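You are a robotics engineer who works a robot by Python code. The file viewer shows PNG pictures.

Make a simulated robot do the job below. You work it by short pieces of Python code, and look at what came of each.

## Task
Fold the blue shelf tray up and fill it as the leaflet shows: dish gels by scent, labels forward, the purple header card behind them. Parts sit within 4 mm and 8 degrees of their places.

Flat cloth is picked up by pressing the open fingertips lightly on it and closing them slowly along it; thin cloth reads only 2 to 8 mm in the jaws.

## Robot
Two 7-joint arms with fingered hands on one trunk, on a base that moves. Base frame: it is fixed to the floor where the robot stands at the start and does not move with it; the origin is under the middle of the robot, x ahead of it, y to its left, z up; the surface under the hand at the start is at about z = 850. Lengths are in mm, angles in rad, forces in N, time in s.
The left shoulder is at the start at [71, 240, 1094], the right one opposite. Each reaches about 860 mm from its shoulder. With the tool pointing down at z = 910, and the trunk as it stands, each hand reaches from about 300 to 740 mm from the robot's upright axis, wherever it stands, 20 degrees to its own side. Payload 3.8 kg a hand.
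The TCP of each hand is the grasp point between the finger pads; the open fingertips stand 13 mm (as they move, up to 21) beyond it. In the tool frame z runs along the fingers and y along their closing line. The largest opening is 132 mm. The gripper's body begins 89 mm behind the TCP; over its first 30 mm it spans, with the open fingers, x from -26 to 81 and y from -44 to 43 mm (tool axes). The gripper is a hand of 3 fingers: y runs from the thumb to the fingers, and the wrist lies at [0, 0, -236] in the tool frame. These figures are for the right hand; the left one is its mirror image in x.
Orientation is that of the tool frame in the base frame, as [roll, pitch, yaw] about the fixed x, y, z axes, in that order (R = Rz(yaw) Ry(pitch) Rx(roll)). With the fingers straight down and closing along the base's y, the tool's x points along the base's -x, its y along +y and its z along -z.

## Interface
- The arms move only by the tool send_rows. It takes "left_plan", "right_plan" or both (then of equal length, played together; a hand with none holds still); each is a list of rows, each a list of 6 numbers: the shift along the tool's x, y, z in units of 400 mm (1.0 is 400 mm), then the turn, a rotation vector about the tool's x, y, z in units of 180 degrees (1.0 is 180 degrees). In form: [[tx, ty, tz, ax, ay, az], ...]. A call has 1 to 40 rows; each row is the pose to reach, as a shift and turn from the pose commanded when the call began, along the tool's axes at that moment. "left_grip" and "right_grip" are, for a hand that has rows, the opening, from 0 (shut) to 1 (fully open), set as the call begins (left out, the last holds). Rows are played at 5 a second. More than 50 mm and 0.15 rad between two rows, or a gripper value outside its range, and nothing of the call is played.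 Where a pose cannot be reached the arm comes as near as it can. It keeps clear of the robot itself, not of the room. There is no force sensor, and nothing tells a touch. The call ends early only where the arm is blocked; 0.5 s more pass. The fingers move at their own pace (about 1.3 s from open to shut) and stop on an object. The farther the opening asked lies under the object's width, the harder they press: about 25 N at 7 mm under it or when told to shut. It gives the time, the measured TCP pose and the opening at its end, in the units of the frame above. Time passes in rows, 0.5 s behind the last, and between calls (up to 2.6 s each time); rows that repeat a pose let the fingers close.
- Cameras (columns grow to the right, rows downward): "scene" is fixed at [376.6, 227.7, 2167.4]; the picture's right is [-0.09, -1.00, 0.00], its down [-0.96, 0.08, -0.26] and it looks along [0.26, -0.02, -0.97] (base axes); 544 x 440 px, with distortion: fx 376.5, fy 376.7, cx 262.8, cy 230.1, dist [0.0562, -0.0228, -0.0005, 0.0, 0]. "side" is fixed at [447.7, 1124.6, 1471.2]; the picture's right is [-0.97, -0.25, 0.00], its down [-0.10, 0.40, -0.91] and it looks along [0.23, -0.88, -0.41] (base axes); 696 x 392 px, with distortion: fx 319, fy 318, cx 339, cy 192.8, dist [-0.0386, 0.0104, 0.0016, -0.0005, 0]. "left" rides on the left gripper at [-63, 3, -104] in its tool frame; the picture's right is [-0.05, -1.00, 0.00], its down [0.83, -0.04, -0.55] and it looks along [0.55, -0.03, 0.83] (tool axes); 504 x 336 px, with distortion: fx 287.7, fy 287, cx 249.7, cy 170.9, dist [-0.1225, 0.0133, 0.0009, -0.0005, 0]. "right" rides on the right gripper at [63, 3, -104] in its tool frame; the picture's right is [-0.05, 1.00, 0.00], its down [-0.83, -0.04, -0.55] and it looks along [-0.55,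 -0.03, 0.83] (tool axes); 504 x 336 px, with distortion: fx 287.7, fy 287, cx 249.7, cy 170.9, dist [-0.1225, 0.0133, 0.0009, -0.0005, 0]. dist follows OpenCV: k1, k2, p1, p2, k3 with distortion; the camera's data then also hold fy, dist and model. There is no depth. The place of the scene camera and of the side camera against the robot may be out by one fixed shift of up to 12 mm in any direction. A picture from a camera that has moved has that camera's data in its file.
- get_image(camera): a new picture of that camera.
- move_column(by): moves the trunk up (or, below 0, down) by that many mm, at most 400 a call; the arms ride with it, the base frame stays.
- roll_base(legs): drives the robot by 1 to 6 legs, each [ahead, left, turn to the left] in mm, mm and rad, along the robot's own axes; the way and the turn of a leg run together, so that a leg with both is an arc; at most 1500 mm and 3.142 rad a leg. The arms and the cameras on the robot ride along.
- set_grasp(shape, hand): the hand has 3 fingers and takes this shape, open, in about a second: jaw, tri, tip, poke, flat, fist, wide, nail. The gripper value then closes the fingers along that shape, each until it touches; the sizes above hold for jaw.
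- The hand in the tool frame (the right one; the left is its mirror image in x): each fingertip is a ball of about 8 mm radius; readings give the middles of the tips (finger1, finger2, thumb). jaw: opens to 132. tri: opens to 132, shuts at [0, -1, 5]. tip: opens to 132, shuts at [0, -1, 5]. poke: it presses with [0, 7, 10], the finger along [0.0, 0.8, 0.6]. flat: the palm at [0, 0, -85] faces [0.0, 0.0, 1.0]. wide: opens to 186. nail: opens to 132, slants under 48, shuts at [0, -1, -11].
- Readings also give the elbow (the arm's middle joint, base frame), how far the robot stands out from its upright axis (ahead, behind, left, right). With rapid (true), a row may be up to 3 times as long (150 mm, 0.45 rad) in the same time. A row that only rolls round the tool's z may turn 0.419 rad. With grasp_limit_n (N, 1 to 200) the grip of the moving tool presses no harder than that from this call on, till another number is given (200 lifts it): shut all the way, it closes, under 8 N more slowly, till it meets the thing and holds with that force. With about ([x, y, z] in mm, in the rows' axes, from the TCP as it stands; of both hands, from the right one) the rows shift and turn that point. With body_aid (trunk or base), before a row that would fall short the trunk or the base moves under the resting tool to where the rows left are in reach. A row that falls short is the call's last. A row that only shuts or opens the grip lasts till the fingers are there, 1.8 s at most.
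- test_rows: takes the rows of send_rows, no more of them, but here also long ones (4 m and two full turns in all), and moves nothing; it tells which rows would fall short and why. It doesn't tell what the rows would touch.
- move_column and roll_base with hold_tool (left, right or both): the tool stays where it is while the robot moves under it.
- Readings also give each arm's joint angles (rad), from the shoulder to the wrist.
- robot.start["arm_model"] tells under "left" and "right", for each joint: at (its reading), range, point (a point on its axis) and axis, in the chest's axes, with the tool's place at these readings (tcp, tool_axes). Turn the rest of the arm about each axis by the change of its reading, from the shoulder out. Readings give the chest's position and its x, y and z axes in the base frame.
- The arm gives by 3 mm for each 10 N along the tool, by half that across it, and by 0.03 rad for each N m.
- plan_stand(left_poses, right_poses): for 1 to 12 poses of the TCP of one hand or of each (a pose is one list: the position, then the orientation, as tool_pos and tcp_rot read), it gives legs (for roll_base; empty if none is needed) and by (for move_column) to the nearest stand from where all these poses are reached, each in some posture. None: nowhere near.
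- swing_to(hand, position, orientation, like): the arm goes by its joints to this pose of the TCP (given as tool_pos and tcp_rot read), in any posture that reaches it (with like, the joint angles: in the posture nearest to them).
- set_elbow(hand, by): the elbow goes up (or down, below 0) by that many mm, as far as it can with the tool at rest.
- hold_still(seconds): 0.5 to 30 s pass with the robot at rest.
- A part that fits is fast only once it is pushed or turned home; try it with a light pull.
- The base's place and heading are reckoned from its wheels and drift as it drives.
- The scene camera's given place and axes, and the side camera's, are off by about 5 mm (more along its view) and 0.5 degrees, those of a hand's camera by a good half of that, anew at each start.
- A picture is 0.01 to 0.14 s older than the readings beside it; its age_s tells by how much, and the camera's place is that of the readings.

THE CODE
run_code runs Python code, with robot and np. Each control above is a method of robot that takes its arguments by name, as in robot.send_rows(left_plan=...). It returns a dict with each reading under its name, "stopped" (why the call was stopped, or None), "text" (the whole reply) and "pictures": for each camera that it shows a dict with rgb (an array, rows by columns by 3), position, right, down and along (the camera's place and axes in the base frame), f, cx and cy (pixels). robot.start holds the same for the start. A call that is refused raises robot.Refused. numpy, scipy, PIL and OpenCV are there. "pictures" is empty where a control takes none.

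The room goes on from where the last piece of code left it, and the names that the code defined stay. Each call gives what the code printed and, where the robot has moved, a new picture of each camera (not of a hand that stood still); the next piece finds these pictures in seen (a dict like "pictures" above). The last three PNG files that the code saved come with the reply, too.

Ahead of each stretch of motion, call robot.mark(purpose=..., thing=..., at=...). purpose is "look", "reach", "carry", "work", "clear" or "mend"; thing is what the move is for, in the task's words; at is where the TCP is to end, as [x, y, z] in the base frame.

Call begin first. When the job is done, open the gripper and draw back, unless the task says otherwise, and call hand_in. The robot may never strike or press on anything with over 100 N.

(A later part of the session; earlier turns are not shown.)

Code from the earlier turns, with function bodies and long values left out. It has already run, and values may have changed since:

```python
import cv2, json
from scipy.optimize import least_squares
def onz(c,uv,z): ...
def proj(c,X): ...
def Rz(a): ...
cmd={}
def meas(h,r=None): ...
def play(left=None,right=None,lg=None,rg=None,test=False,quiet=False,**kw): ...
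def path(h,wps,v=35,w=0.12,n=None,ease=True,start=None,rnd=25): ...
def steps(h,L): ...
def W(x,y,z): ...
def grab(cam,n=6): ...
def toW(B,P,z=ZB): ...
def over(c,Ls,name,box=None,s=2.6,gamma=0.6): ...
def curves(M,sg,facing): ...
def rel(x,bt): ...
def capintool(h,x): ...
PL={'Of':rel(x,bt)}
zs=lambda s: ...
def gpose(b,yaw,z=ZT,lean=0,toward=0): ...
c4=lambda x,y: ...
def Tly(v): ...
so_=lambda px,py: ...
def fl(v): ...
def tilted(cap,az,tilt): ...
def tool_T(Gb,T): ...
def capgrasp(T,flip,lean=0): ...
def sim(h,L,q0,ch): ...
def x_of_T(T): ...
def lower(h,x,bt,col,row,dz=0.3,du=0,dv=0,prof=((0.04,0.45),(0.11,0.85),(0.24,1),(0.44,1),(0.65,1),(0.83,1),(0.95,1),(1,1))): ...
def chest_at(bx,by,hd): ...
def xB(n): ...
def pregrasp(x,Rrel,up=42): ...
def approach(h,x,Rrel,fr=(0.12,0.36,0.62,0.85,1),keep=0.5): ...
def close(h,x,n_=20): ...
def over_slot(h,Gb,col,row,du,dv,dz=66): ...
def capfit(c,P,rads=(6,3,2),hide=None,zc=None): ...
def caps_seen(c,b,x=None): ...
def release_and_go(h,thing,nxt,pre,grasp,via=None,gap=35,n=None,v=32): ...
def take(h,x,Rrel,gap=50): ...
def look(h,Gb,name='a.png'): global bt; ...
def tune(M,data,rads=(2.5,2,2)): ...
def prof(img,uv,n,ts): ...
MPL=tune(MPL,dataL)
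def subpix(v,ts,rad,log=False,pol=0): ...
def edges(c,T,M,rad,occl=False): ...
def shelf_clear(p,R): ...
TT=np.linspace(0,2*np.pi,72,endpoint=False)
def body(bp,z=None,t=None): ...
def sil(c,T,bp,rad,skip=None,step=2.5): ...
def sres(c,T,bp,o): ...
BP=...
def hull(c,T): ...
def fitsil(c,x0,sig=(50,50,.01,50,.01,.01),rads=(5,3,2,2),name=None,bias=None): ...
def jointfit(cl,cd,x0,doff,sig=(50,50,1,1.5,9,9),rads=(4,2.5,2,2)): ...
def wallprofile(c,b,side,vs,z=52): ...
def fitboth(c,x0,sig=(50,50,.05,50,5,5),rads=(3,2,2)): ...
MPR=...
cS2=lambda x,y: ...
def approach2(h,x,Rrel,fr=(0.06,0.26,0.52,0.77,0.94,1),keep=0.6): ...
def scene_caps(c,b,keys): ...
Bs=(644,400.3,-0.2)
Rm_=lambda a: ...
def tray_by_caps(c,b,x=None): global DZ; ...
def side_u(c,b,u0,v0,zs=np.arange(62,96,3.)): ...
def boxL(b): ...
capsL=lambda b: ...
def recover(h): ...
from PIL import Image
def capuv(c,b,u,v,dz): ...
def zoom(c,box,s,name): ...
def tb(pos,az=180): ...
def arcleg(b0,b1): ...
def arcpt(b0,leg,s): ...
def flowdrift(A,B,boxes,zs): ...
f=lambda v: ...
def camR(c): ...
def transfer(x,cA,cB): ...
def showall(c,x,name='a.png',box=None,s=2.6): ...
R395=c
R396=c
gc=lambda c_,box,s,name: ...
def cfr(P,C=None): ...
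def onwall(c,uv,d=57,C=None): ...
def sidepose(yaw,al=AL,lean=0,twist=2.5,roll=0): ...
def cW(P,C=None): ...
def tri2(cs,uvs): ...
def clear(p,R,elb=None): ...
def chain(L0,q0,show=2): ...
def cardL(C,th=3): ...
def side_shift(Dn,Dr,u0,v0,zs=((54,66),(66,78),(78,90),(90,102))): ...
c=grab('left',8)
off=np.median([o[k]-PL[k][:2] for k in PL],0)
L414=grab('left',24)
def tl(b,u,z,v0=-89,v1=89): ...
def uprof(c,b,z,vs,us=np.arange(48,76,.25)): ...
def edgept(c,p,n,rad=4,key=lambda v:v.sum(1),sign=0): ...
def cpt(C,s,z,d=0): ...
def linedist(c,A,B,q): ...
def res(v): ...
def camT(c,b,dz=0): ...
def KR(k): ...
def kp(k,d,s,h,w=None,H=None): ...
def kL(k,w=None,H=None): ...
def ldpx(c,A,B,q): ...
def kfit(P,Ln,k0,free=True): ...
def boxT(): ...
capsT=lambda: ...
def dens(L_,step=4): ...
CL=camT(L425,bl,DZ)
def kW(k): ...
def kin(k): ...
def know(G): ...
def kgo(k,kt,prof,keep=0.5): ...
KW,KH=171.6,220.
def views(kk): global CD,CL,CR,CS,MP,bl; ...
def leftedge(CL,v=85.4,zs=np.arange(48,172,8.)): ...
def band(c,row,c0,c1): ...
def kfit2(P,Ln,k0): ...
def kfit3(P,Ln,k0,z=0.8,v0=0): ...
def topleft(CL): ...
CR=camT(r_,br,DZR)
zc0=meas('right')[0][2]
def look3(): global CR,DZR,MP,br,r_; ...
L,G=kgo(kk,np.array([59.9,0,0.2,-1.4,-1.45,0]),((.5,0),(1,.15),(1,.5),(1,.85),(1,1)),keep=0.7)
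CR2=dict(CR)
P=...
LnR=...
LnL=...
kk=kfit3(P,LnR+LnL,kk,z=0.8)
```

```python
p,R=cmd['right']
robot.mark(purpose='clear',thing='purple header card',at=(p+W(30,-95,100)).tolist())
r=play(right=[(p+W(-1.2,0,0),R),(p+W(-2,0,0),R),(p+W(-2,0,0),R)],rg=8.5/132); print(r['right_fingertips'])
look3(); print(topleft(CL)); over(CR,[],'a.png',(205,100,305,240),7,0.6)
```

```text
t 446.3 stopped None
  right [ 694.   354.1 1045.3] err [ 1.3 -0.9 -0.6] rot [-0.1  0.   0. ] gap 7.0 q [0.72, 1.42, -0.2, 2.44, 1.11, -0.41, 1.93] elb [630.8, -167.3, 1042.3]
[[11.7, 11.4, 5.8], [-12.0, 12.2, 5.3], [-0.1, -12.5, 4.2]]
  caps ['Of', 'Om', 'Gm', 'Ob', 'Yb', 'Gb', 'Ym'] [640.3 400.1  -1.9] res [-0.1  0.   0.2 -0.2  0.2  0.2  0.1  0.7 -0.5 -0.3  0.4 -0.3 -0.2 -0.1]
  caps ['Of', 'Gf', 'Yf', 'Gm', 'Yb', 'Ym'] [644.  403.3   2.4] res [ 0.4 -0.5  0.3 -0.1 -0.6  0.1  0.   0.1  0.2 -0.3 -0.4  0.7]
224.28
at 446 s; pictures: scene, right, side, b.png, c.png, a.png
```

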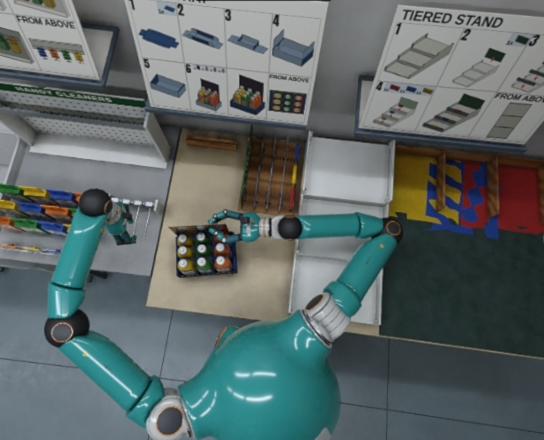

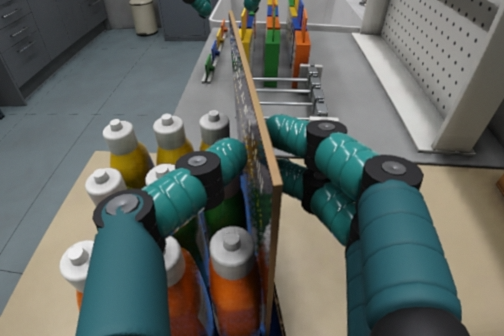

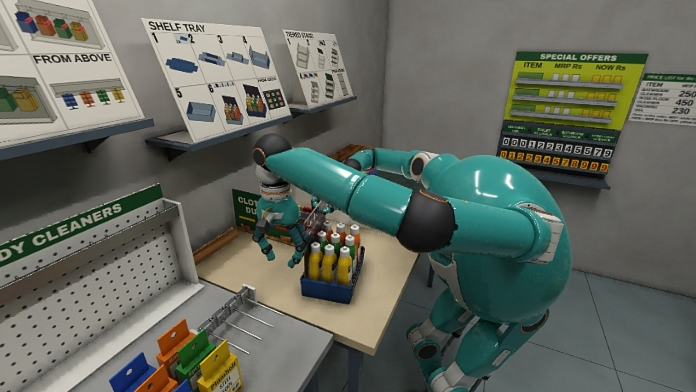

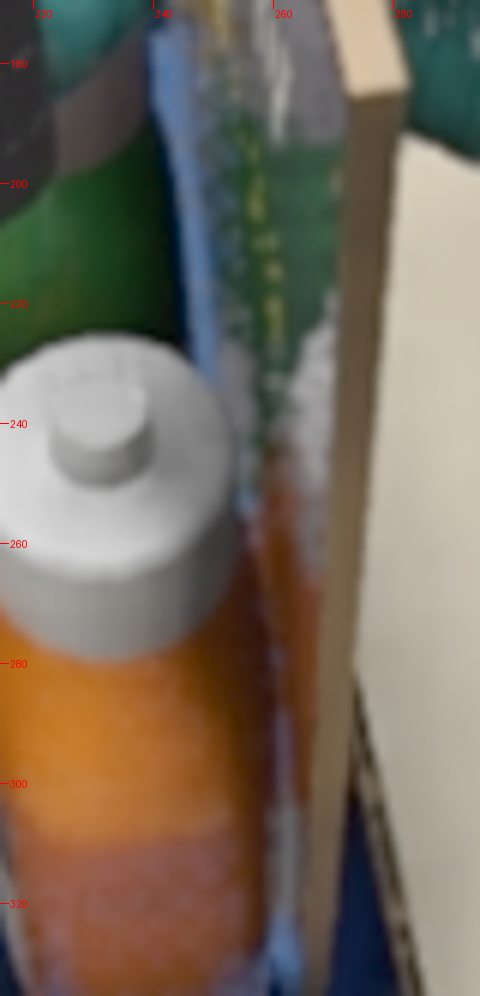

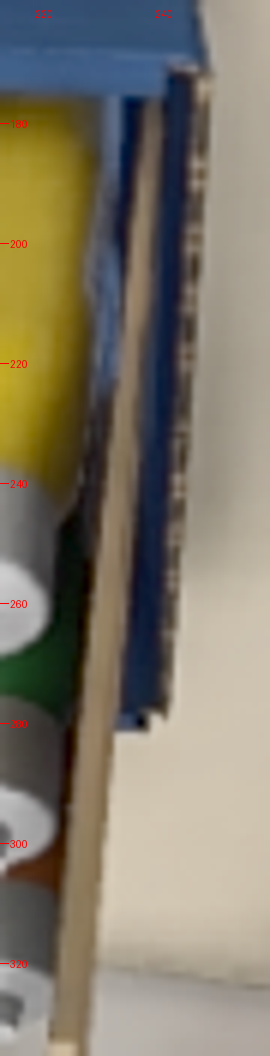

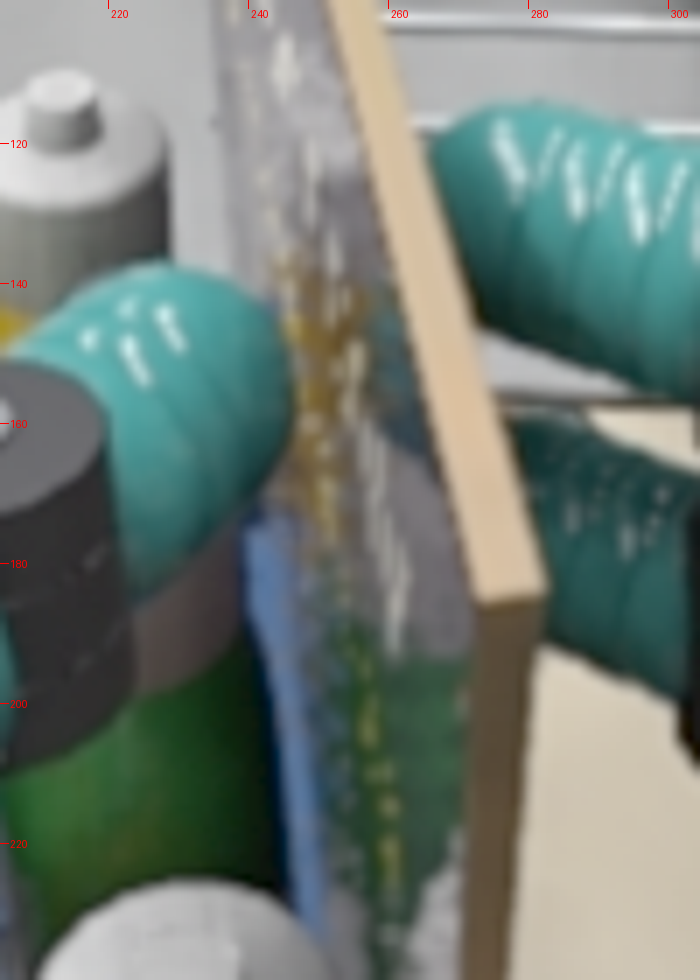

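```python
p,R=cmd['right']
L=[(p,R)]+path('right',[(p+W(1,-14,22),R),(p+W(5,-38,60),R),(p+W(40,-100,105),R)],v=24,rnd=12); print(len(L),steps('right',L))
t=play(right=L,test=True)
assert 'every row' in (t if isinstance(t,str) else t['text'])
robot.mark(purpose='clear',thing='purple header card',at=np.round(L[-1][0],1).tolist())
r=play(right=L,rg=64/132)
views(kk); print(topleft(CL))
S=grab('scene',16); o=scene_caps(S,Bs,list(PL)); print({q:np.round(v-off,1).tolist() for q,v in o.items()})
zoom(S,(155,205,250,290),11,'c.png'); over(CR,[],'b.png'); over(CL,[],'a.png',(110,130,290,336),4.5,0.6)
```

```text
10 (np.float64(21.95165393271482), 4.516222521765674e-16)
every row is in reach
right fingertips at the last pose, as now bent (base frame): [[745.0, 260.0, 1162.0], [746.0, 256.0, 1139.0], [721.0, 260.0, 1149.0]]
t 449.2 stopped None
  right [ 732.1  255.6 1150.3] err [-0.6  0.6 -0.6] rot [0.1 0.1 0. ] gap 63.2 q [0.35, 1.43, 0.56, 2.25, 2.03, -0.7, 1.27] elb [584.0, -212.3, 1053.4]
  caps ['Of', 'Om', 'Gm', 'Ob', 'Yb', 'Gb', 'Ym'] [640.1 400.   -2. ] res [ 0.  -0.   0.4 -0.1  0.4  0.3  0.1  0.3 -0.4 -0.2 -0.5 -0.3  0.   0. ]
224.28
{'Of': [-44.9, -57.1], 'Gf': [-44.0, 1.6], 'Om': [-3.0, -58.3], 'Yf': [-43.7, 59.2], 'Gm': [-2.2, -0.6], 'Ob': [37.3, -58.9], 'Yb': [35.7, 58.8], 'Gb': [35.9, 0.3], 'Ym': [-2.4, 59.5]}
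at 449 s; pictures: scene, right, side, c.png, b.png, a.png
```

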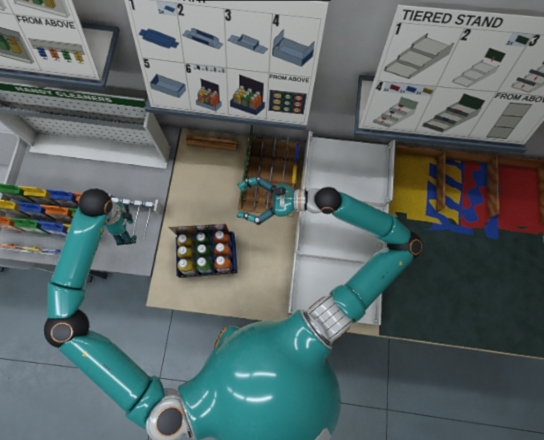

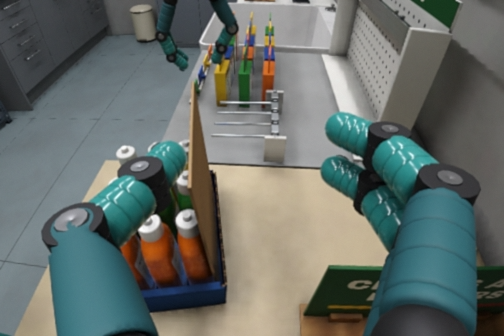

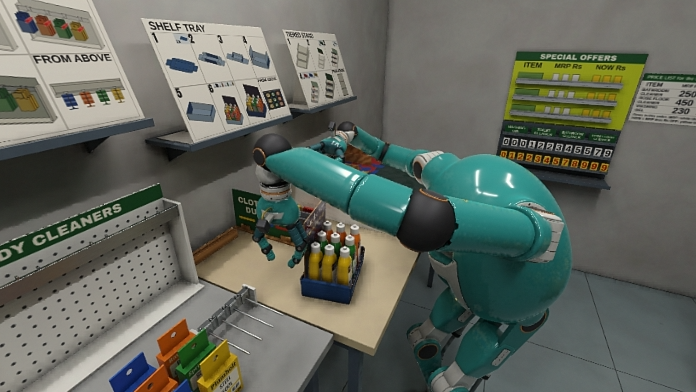

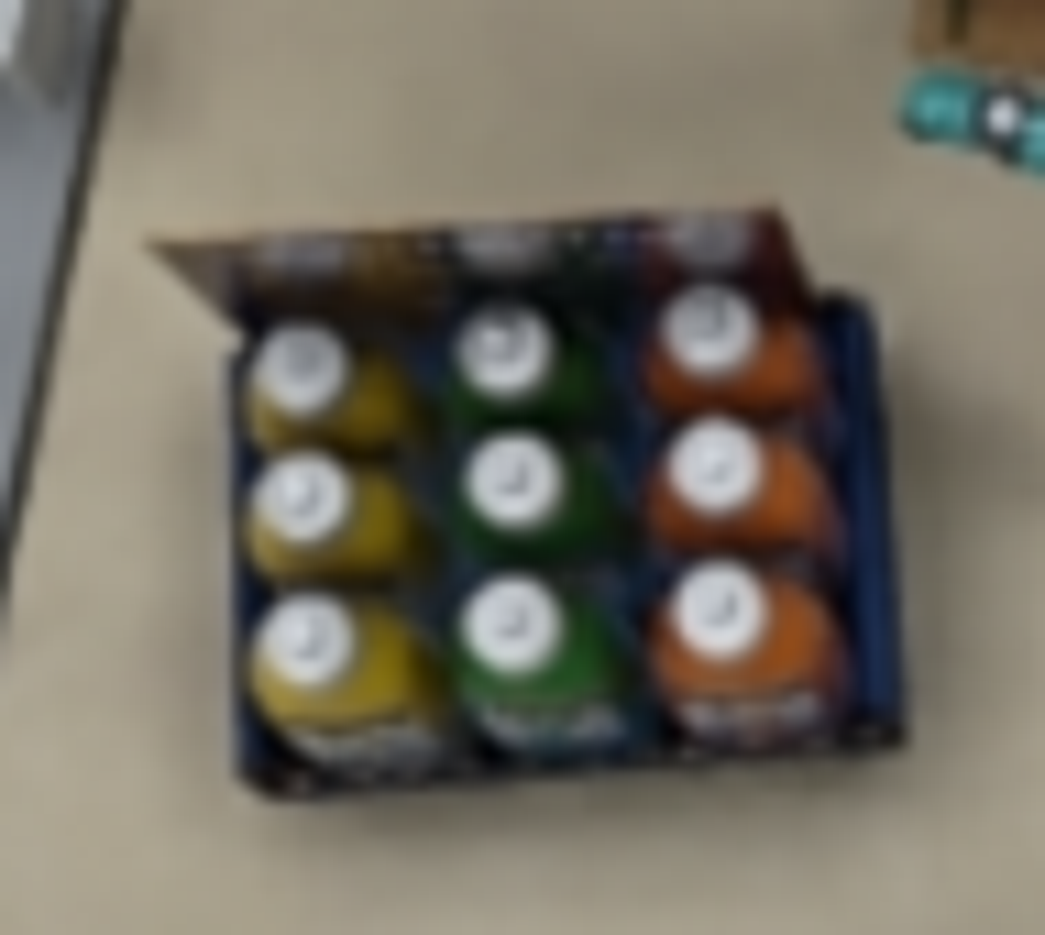

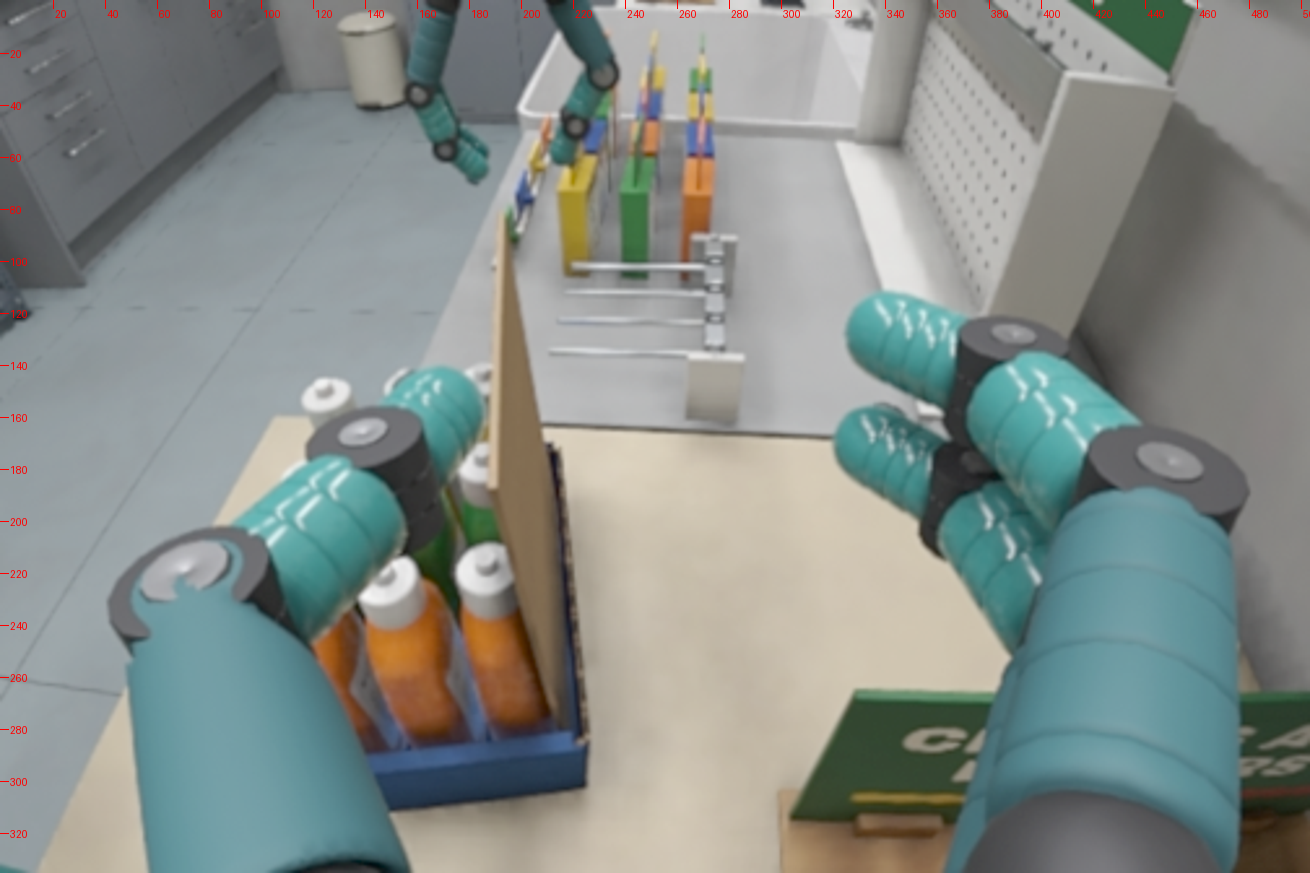

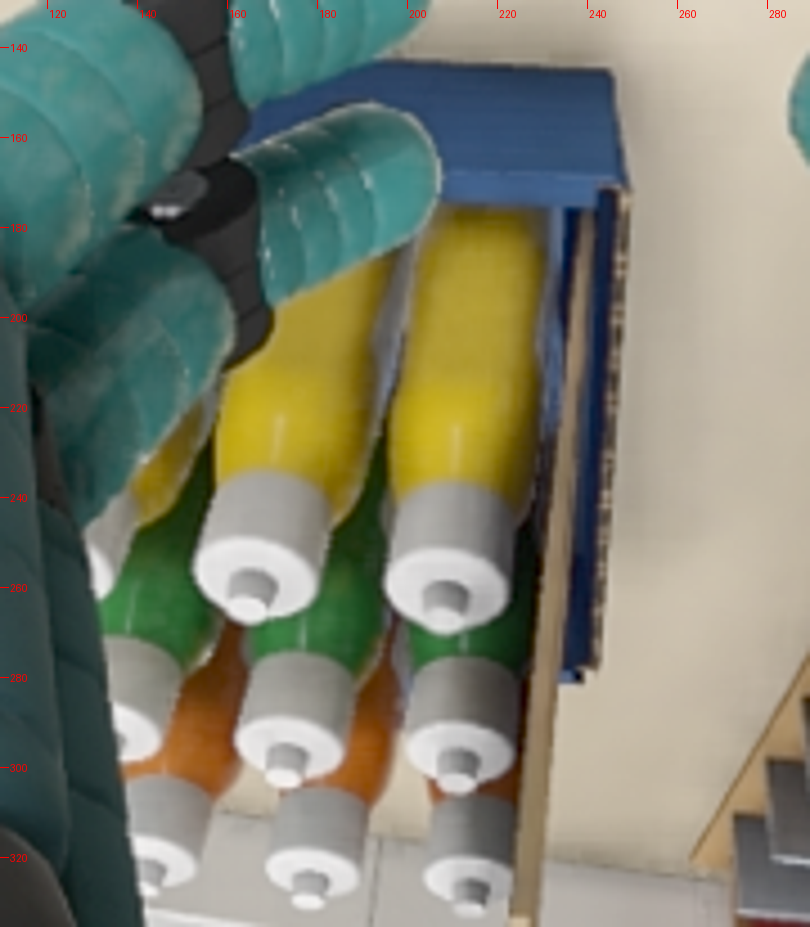

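```python
LnL=[(CL,(-1,1,0),(-1,1,1),(238.0,182),.4),(CL,(-1,1,0),(-1,1,1),(231.9,240),.5),(CL,(-1,1,0),(-1,1,1),(227.4,280),.5),(CL,(-1,1,0),(-1,1,1),(222.4,330),.5),
    (CL,(1,-1,0),(1,-1,1),(233.0,285),.5),(CL,(1,-1,0),(1,-1,1),(229.3,330),.5)]
kk=kfit3([(CL,(0,1,1),(224.28,333),(.5,1.5))],LnL,kk,z=0.8); print('centre',kp(kk,0,0,.5,KW,KH))
print(np.round(c['position']))
Ls=[]
for q in ('Ym','Yb'):
    T=(toW(W(643.7,400.7,-0.4),(*PL[q][:2],-2.5)),Rz(180-0.4))
    for z in (60,105): Ls.append(T[0]+body(BP,np.full(72,float(z)),TT)[0]@T[1].T)
over(c,Ls,'a.png',(180,0,320,220),5)
S0=robot.start['pictures']['scene']['rgb']; D0=robot.start['pictures']['side']['rgb']
Image.fromarray(np.vstack([np.array(S0).astype('u1'),np.clip(S['rgb'],0,255).astype('u1')])).resize((816,1320),Image.LANCZOS).save('b.png')
D=grab('side',8); Image.fromarray(np.vstack([np.array(D0).astype('u1'),np.clip(D['rgb'],0,255).astype('u1')])).resize((1044,1176),Image.LANCZOS).save('c.png')
```

```text
u,v,yaw,lean [60.06, -0.21, -1.14, -1.89] sd [0.48, 0.73, 0.18, 0.16] corners L 61.8 R 58.3 at Ob shoulder 55.5
[-0.3  0.2 -1.2 -0.  -0.3  0.3 -0.2  0.2 -0.1]
centre [ 56.4  -0.1 110.7]
[ 705.  461. 1094.]
at 449 s; pictures: a.png, b.png, c.png
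```

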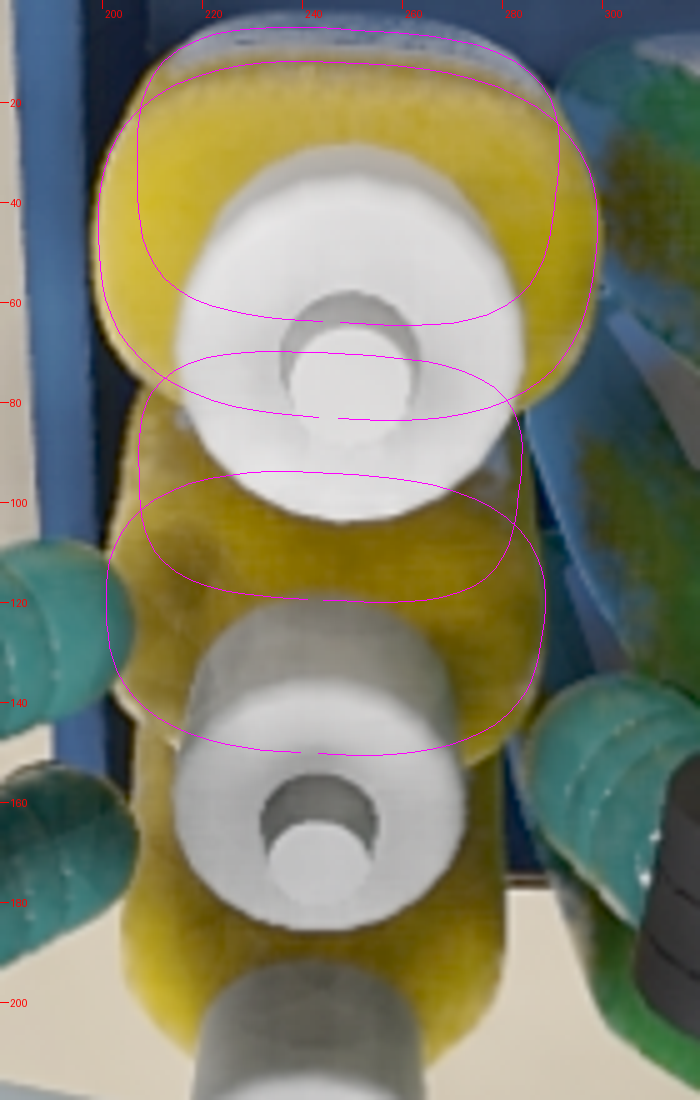

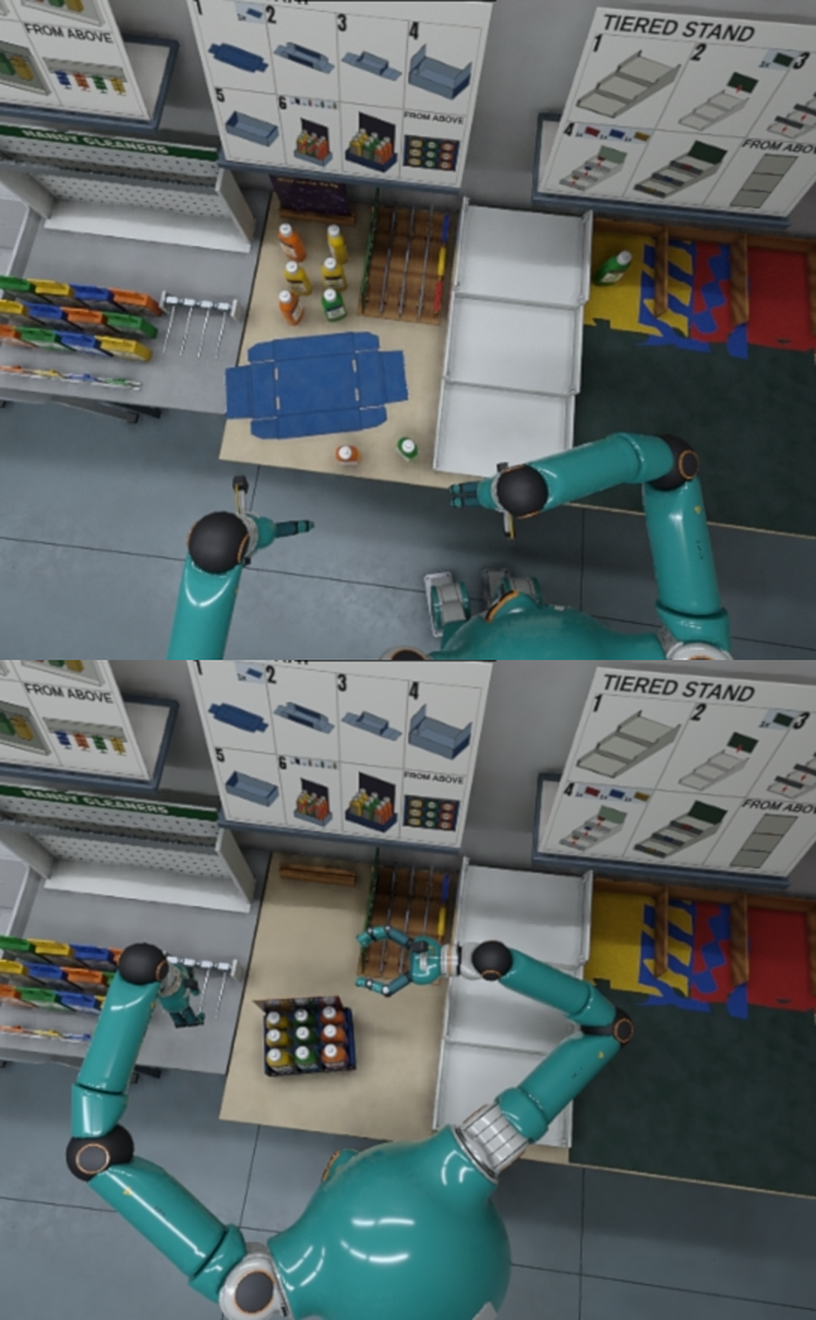

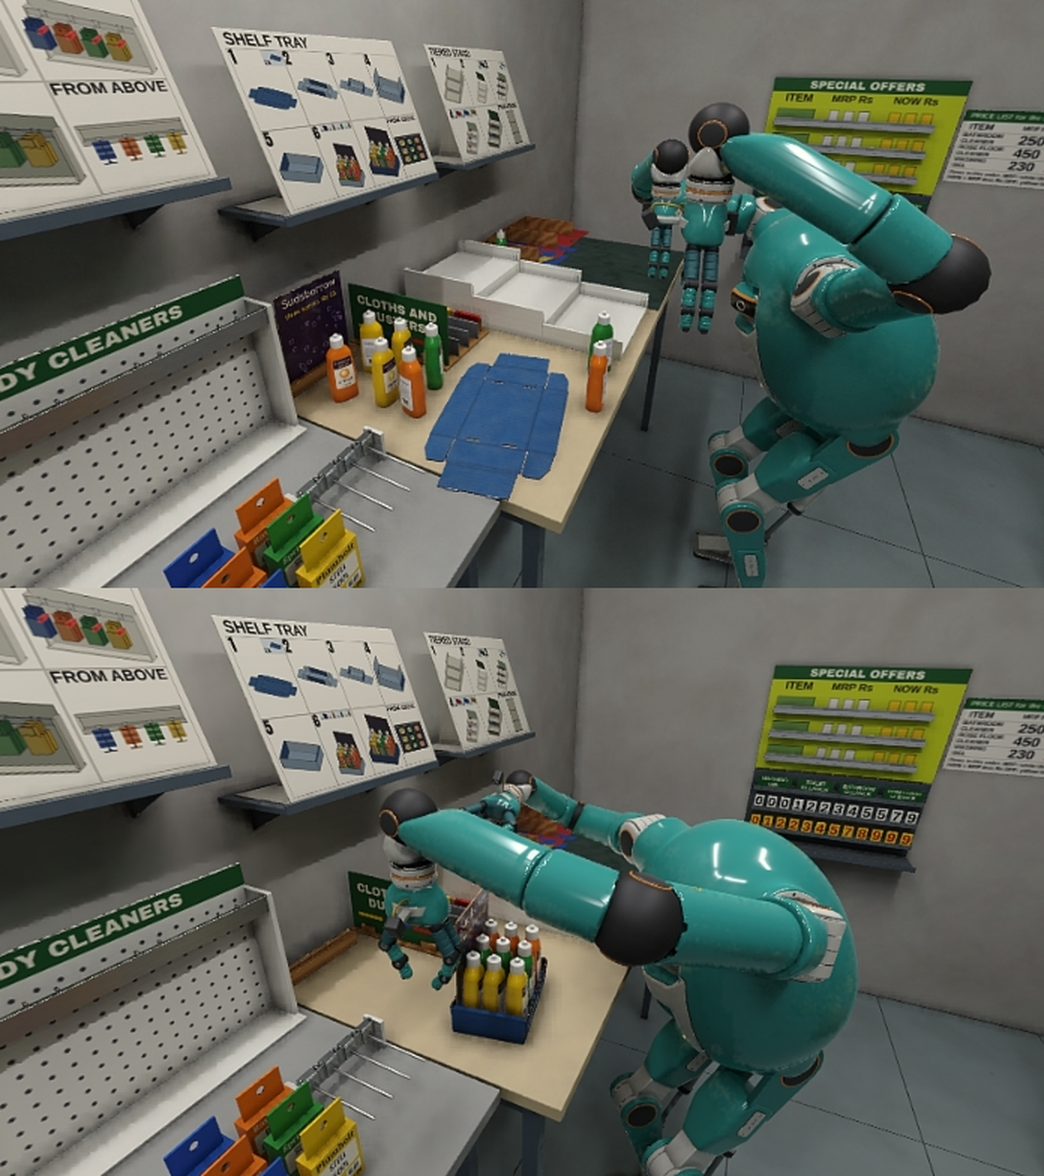

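```python
MP=MPL; print(MP)
b411=W(643.7,400.7,-0.4)
over(c,[],'a.png',(190,60,305,165),9,0.55)
im=np.clip(c['rgb'],0,255)
for col in (213,214,215,216,217,275,276,277,278,279,280): print(col,[int(im[r0,col,2]) for r0 in range(76,102)])
```

```text
{'fw': np.float64(17.617959830626557), 'fz0': np.float64(34.91987887891848), 'fz1': np.float64(104.8156392446446), 'fzm': np.float64(82.99348937323124), 'bw': np.float64(18.920246281371618), 'bz0': np.float64(23.669185020354742), 'bz1': np.float64(92.87156976051385), 'hd': np.float64(17.545755305446157), 'dr': np.float64(2.731093436620492), 'cr': np.float64(11.9315080227373), 'hc': np.float64(143.4597751401742), 'nr': np.float64(4.0), 'hn': np.float64(149.8), 'a': np.float64(24.78743443528599), 'b': np.float64(15.332632479296883), 'zb': np.float64(2.5515465921250042), 'tp': np.float64(0.7544957786800199), 'tw': np.float64(0.13884001871188753)}
213 [68, 69, 61, 34, 16, 20, 28, 24, 19, 17, 21, 25, 27, 24, 25, 25, 24, 26, 31, 34, 32, 26, 23, 18, 18, 13]
214 [72, 68, 59, 55, 27, 25, 35, 36, 33, 24, 22, 22, 22, 20, 20, 22, 22, 23, 27, 31, 28, 21, 17, 15, 16, 12]
215 [95, 83, 68, 69, 58, 42, 59, 67, 65, 48, 25, 19, 17, 16, 16, 17, 21, 22, 25, 28, 26, 22, 18, 15, 13, 11]
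216 [138, 126, 113, 111, 105, 76, 83, 86, 86, 66, 35, 23, 17, 14, 13, 15, 17, 20, 24, 27, 26, 22, 19, 16, 15, 13]
217 [171, 164, 159, 157, 153, 136, 119, 93, 86, 66, 40, 27, 16, 11, 10, 12, 14, 15, 18, 19, 21, 18, 17, 16, 16, 13]
275 [185, 185, 185, 186, 187, 188, 188, 190, 191, 193, 192, 190, 188, 188, 187, 182, 158, 94, 37, 20, 21, 26, 29, 23, 18, 12]
276 [187, 186, 187, 188, 189, 190, 190, 190, 192, 191, 188, 185, 185, 182, 175, 143, 97, 53, 29, 21, 21, 28, 35, 29, 21, 10]
277 [189, 188, 190, 190, 191, 191, 191, 190, 188, 188, 183, 177, 172, 159, 122, 84, 68, 52, 36, 22, 23, 32, 37, 32, 21, 11]
278 [190, 189, 189, 190, 190, 192, 190, 188, 184, 181, 176, 165, 135, 98, 78, 71, 71, 64, 46, 30, 29, 35, 37, 32, 23, 16]
279 [189, 187, 187, 186, 185, 184, 184, 181, 176, 172, 155, 115, 71, 64, 68, 71, 75, 73, 59, 44, 37, 38, 33, 29, 22, 18]
280 [186, 183, 180, 180, 177, 177, 178, 179, 166, 131, 74, 47, 43, 54, 59, 63, 65, 64, 59, 48, 38, 32, 27, 24, 20, 16]
at 449 s; pictures: a.png
```

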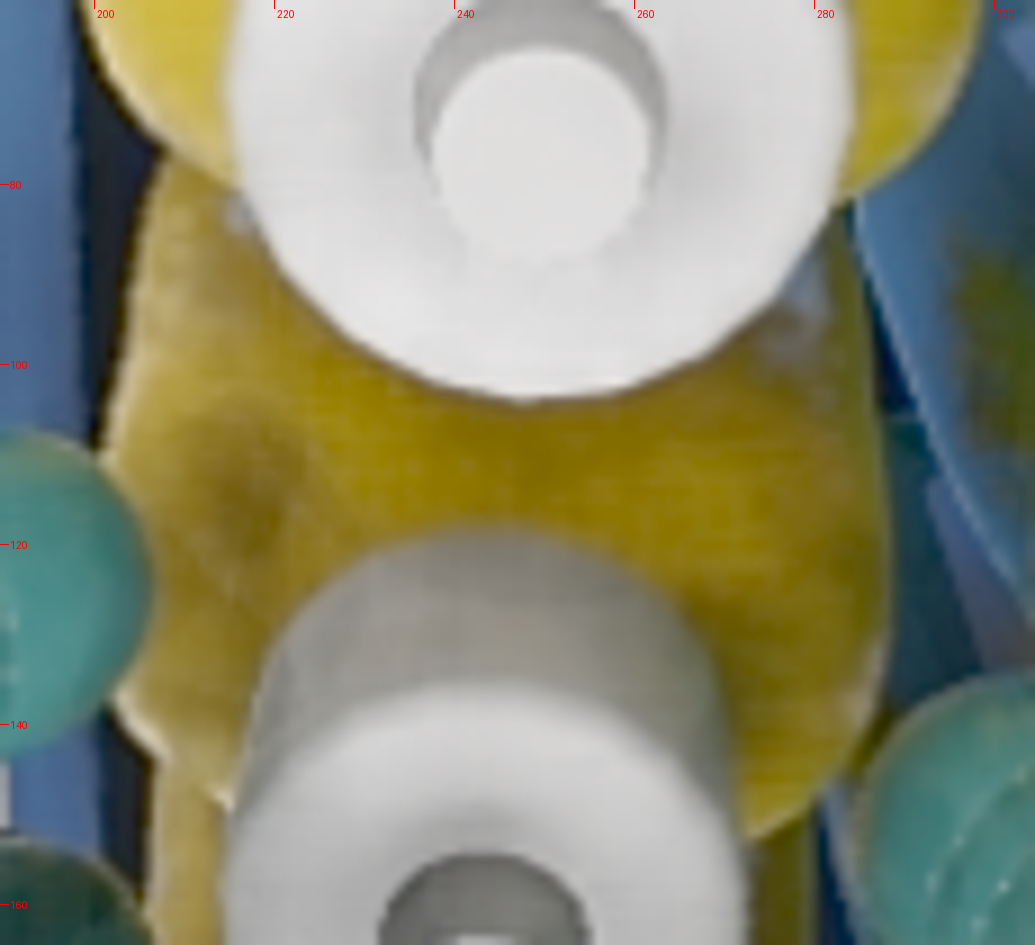

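```python
Cc_=camT(c,b411,-3.0)
A=onz(Cc_,np.array((214.6,85.3)),93.2); B=onz(Cc_,np.array((280.6,94.5)),93.2); print(A,B,'yaw',np.degrees(np.arctan2(-(A-B)[0],(A-B)[1])))
# shoulder outline points, left and right
pts=[(202.3,138.5),(206.5,142.8),(214.8,149),(273,152.7),(280,148.3),(286.2,139.5),(288.4,122),(201.5,108),(204,92),(286.6,100)]
def hull(k_):
    P_=np.vstack([body(BP,np.full(72,float(z)),TT)[0] for z in np.arange(20,122,3)]); return cv2.convexHull(proj(Cc_,W(k_[0],k_[1],0.3)+P_@Rz(180+k_[2]).T).astype('f4'))
f=lambda k_:np.array([cv2.pointPolygonTest(hull(k_),p_,True)+k_[3] for p_ in pts])
s=least_squares(f,[-2.5,59.3,0,0],diff_step=None,x_scale=1,jac=lambda k_:np.array([(f(k_+e*.3)-f(k_-e*.3))/.6 for e in np.eye(4)]).T); print(np.round(s.x,1),np.round(s.fun,1))
Ls=[]
for q,yw in (('Ym',0),('Yb',0)):
    T=(W(*PL[q][:2],0.3),Rz(180+yw))
    for sg in (1,-1): Ls+=[T[0]+C@T[1].T for C in curves(MP,sg,0)[:4]]
over(CL,Ls,'a.png',(145,165,245,275),9,0.6); over(CL,[],'b.png',(145,165,245,275),9,0.6)
```

```text
[13.7 76.3 93.2] [10.5 40.4 93.2] yaw -5.070939819346701
[-2.5 59.6 -4.7  0.9] [-0.7  0.   0.8  0.4 -0.5 -0.6  0.7  0.5 -0.5 -0.1]
at 449 s; pictures: a.png, b.png
```

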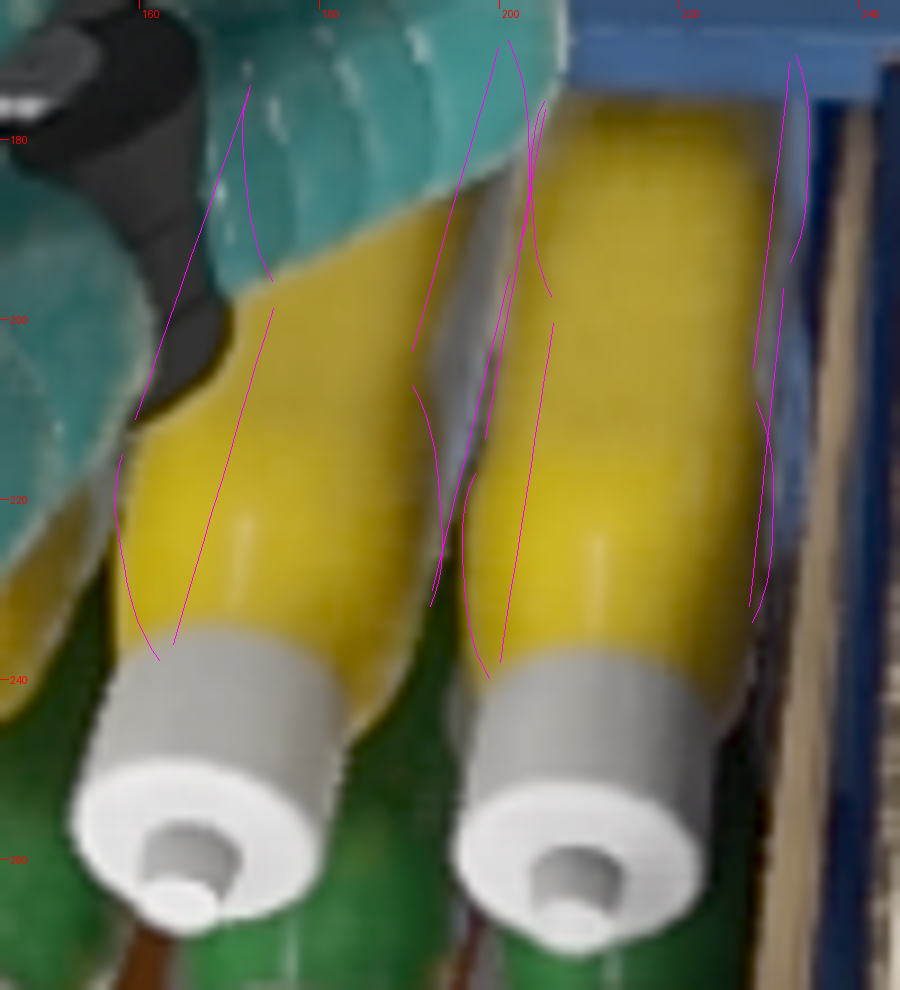

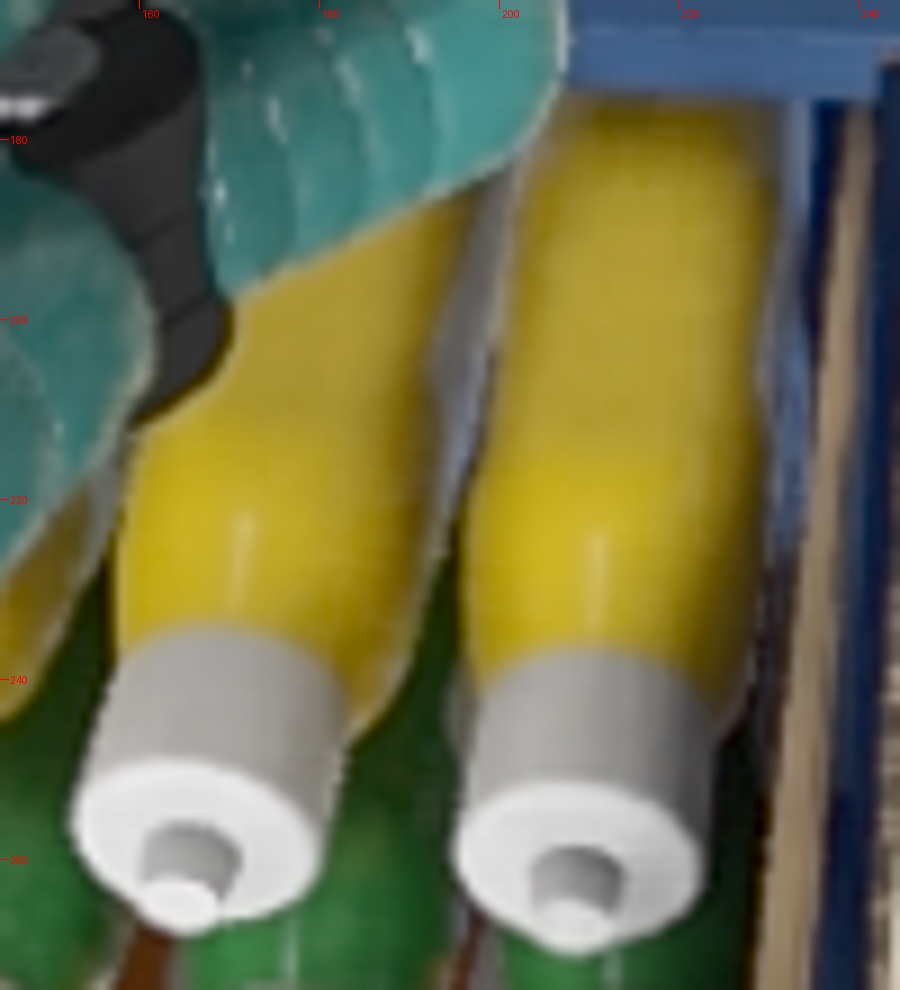

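```python
over(R395,[],'a.png',(195,70,320,160),8,0.55); over(R396,[],'b.png',(195,70,320,160),8,0.55); over(L414,[],'c.png',(150,225,245,336),9,0.6)
```

```text
at 449 s; pictures: a.png, b.png, c.png
```

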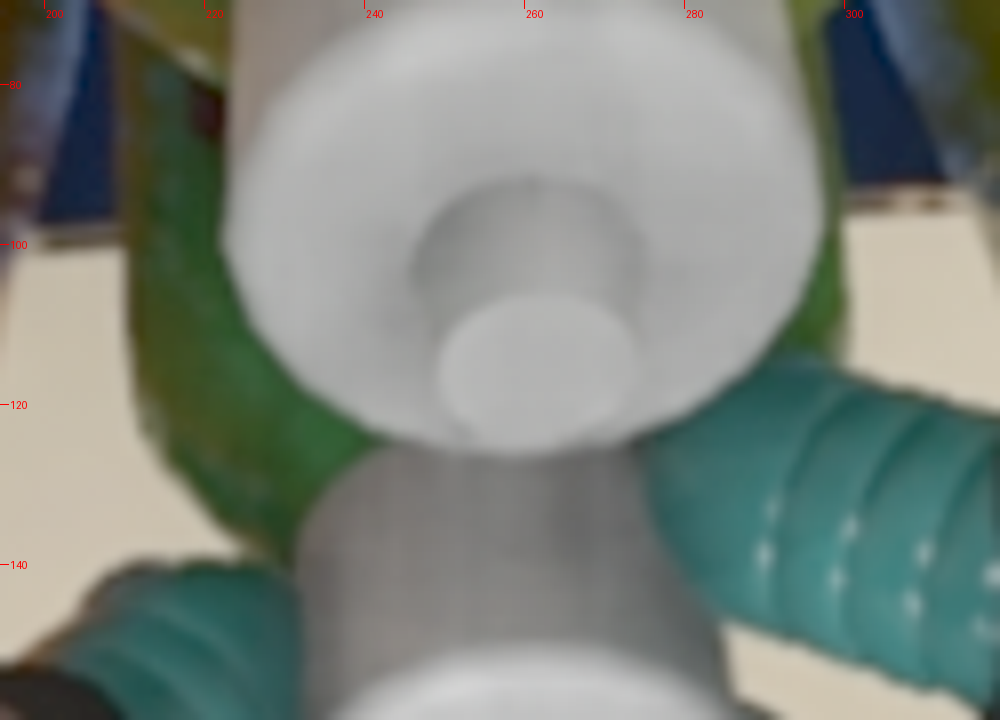

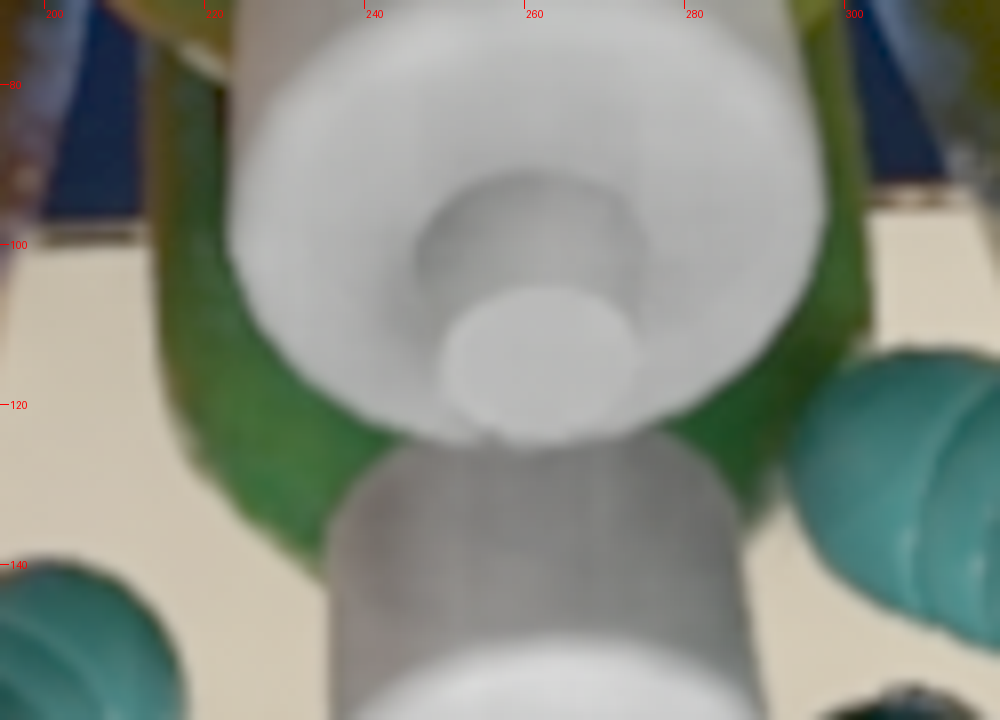

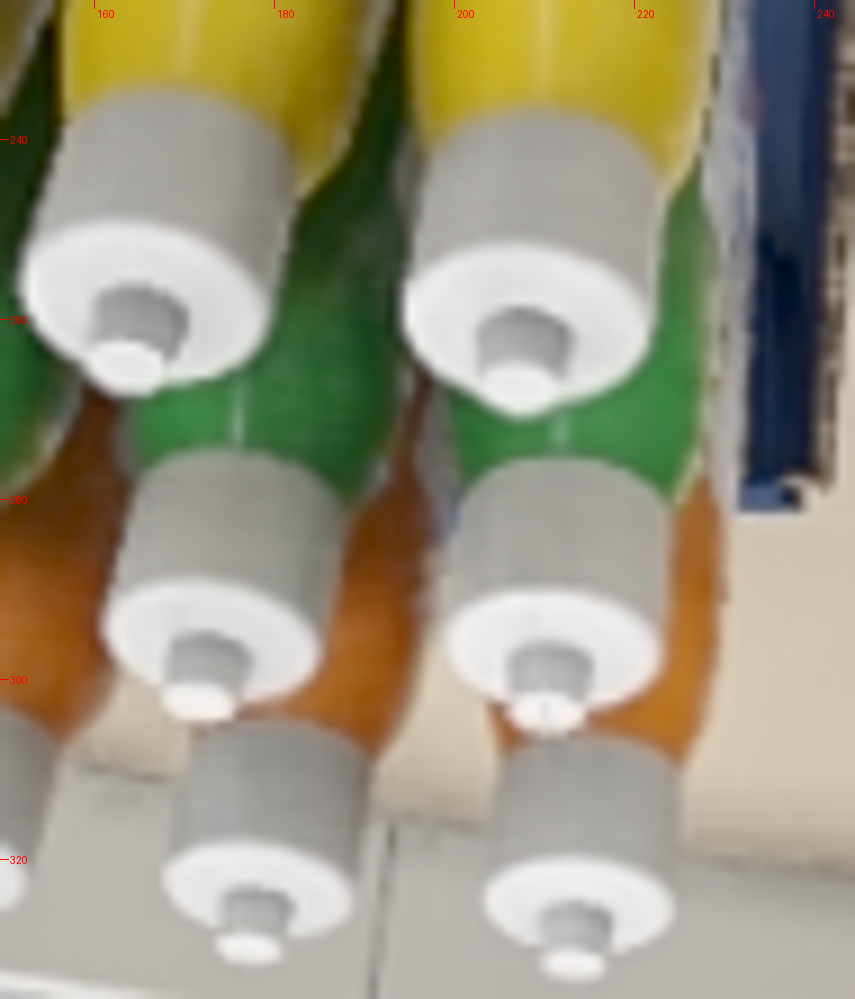

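```python
MP=MPR
def silfit(c_,b,dz,k0,zs=np.arange(20,124,2)):
    C_=camT(c_,b,dz); img=c_['rgb'].astype('f4')
    def hull(k_):
        P_=np.vstack([body(BP,np.full(72,float(z)),TT)[0] for z in zs]); return cv2.convexHull(proj(C_,W(k_[0],k_[1],0.3)+P_@Rz(180+k_[2]).T).astype('f4'))
    return C_,hull
def bound(c_,row,c0,c1):
    a=c_['rgb'].astype('f4')[row,c0:c1].sum(1); xs=np.arange(c0,c1-1,.05); v=np.interp(xs,np.arange(c0,c1),a); lo,hi=v.min(),v.max(); m=v>(lo+hi)/2; j=np.argmax(m!=m[0]); return round(float(xs[j]),1)
for nm,c_ in (('held',R395),('free',R396)):
    print(nm,'left',[(r0,bound(c_,r0,206,232)) for r0 in (102,108,114,120,124,128,131,134,137)],'right',[(r0,bound(c_,r0,298,309)) for r0 in (98,102,106,110)])
    for col in (219,220,221,222): print(col,[int(c_['rgb'][r0,col,1]) for r0 in range(80,96)])
C_,hull=silfit(R396,W(642.3,401.3,-0.4),-0.2,None)
pts=[(bound(R396,r0,206,232),r0) for r0 in (102,108,114,120,124,128,131,134,137)]+[(bound(R396,r0,298,309),r0) for r0 in (98,102,106,110)]+[(234,142),(288.3,135.5),(291.5,131)]
f=lambda k_:np.r_[[cv2.pointPolygonTest(hull(k_),(float(p_[0]),float(p_[1])),True)+k_[3] for p_ in pts],(k_[0]-36.3)/.5]
s=least_squares(f,[36.3,1.3,0,0],jac=lambda k_:np.array([(f(k_+e*.3)-f(k_-e*.3))/.6 for e in np.eye(4)]).T); print(np.round(s.x,1),np.round(s.fun,1),np.sqrt(np.diag(np.linalg.inv(s.jac.T@s.jac)))*.5)
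```

```text
held left [(102, 210.0), (108, 210.0), (114, 210.6), (120, 211.4), (124, 212.6), (128, 215.0), (131, 217.9), (134, 220.3), (137, 223.5)] right [(98, 300.2), (102, 300.3), (106, 300.8), (110, 300.7)]
219 [8, 7, 9, 8, 7, 8, 10, 15, 19, 20, 21, 21, 22, 22, 24, 23]
220 [13, 5, 6, 6, 5, 5, 6, 11, 16, 18, 20, 21, 22, 22, 23, 24]
221 [22, 6, 4, 4, 4, 4, 3, 7, 12, 16, 17, 19, 20, 21, 20, 21]
222 [27, 11, 3, 3, 3, 4, 7, 10, 14, 17, 18, 20, 20, 21, 24, 28]
free left [(102, 213.3), (108, 213.7), (114, 214.1), (120, 215.3), (124, 217.1), (128, 218.7), (131, 221.9), (134, 224.4), (137, 228.0)] right [(98, 303.3), (102, 303.7), (106, 304.1), (110, 304.1)]
219 [22, 23, 22, 21, 22, 22, 24, 24, 24, 23, 22, 21, 22, 22, 22, 23]
220 [20, 20, 21, 20, 21, 21, 23, 23, 23, 23, 23, 22, 22, 22, 23, 23]
221 [21, 14, 15, 16, 17, 17, 18, 20, 20, 21, 21, 22, 21, 21, 21, 22]
222 [27, 8, 7, 8, 8, 9, 11, 14, 16, 17, 18, 17, 18, 18, 20, 22]
[34.8  0.9 17.5 -0.9] [-1.  -0.8 -0.7 -0.7 -0.4 -0.7  0.5  0.9  1.8 -0.7 -0.5 -0.5 -0.5  1.3  0.4  1.5 -2.9] [0.2 0.1 2.2 0.1]
at 449 s; pictures: none, as the robot has not moved
```

Request:
hand_in()

```text
Handed in.
```

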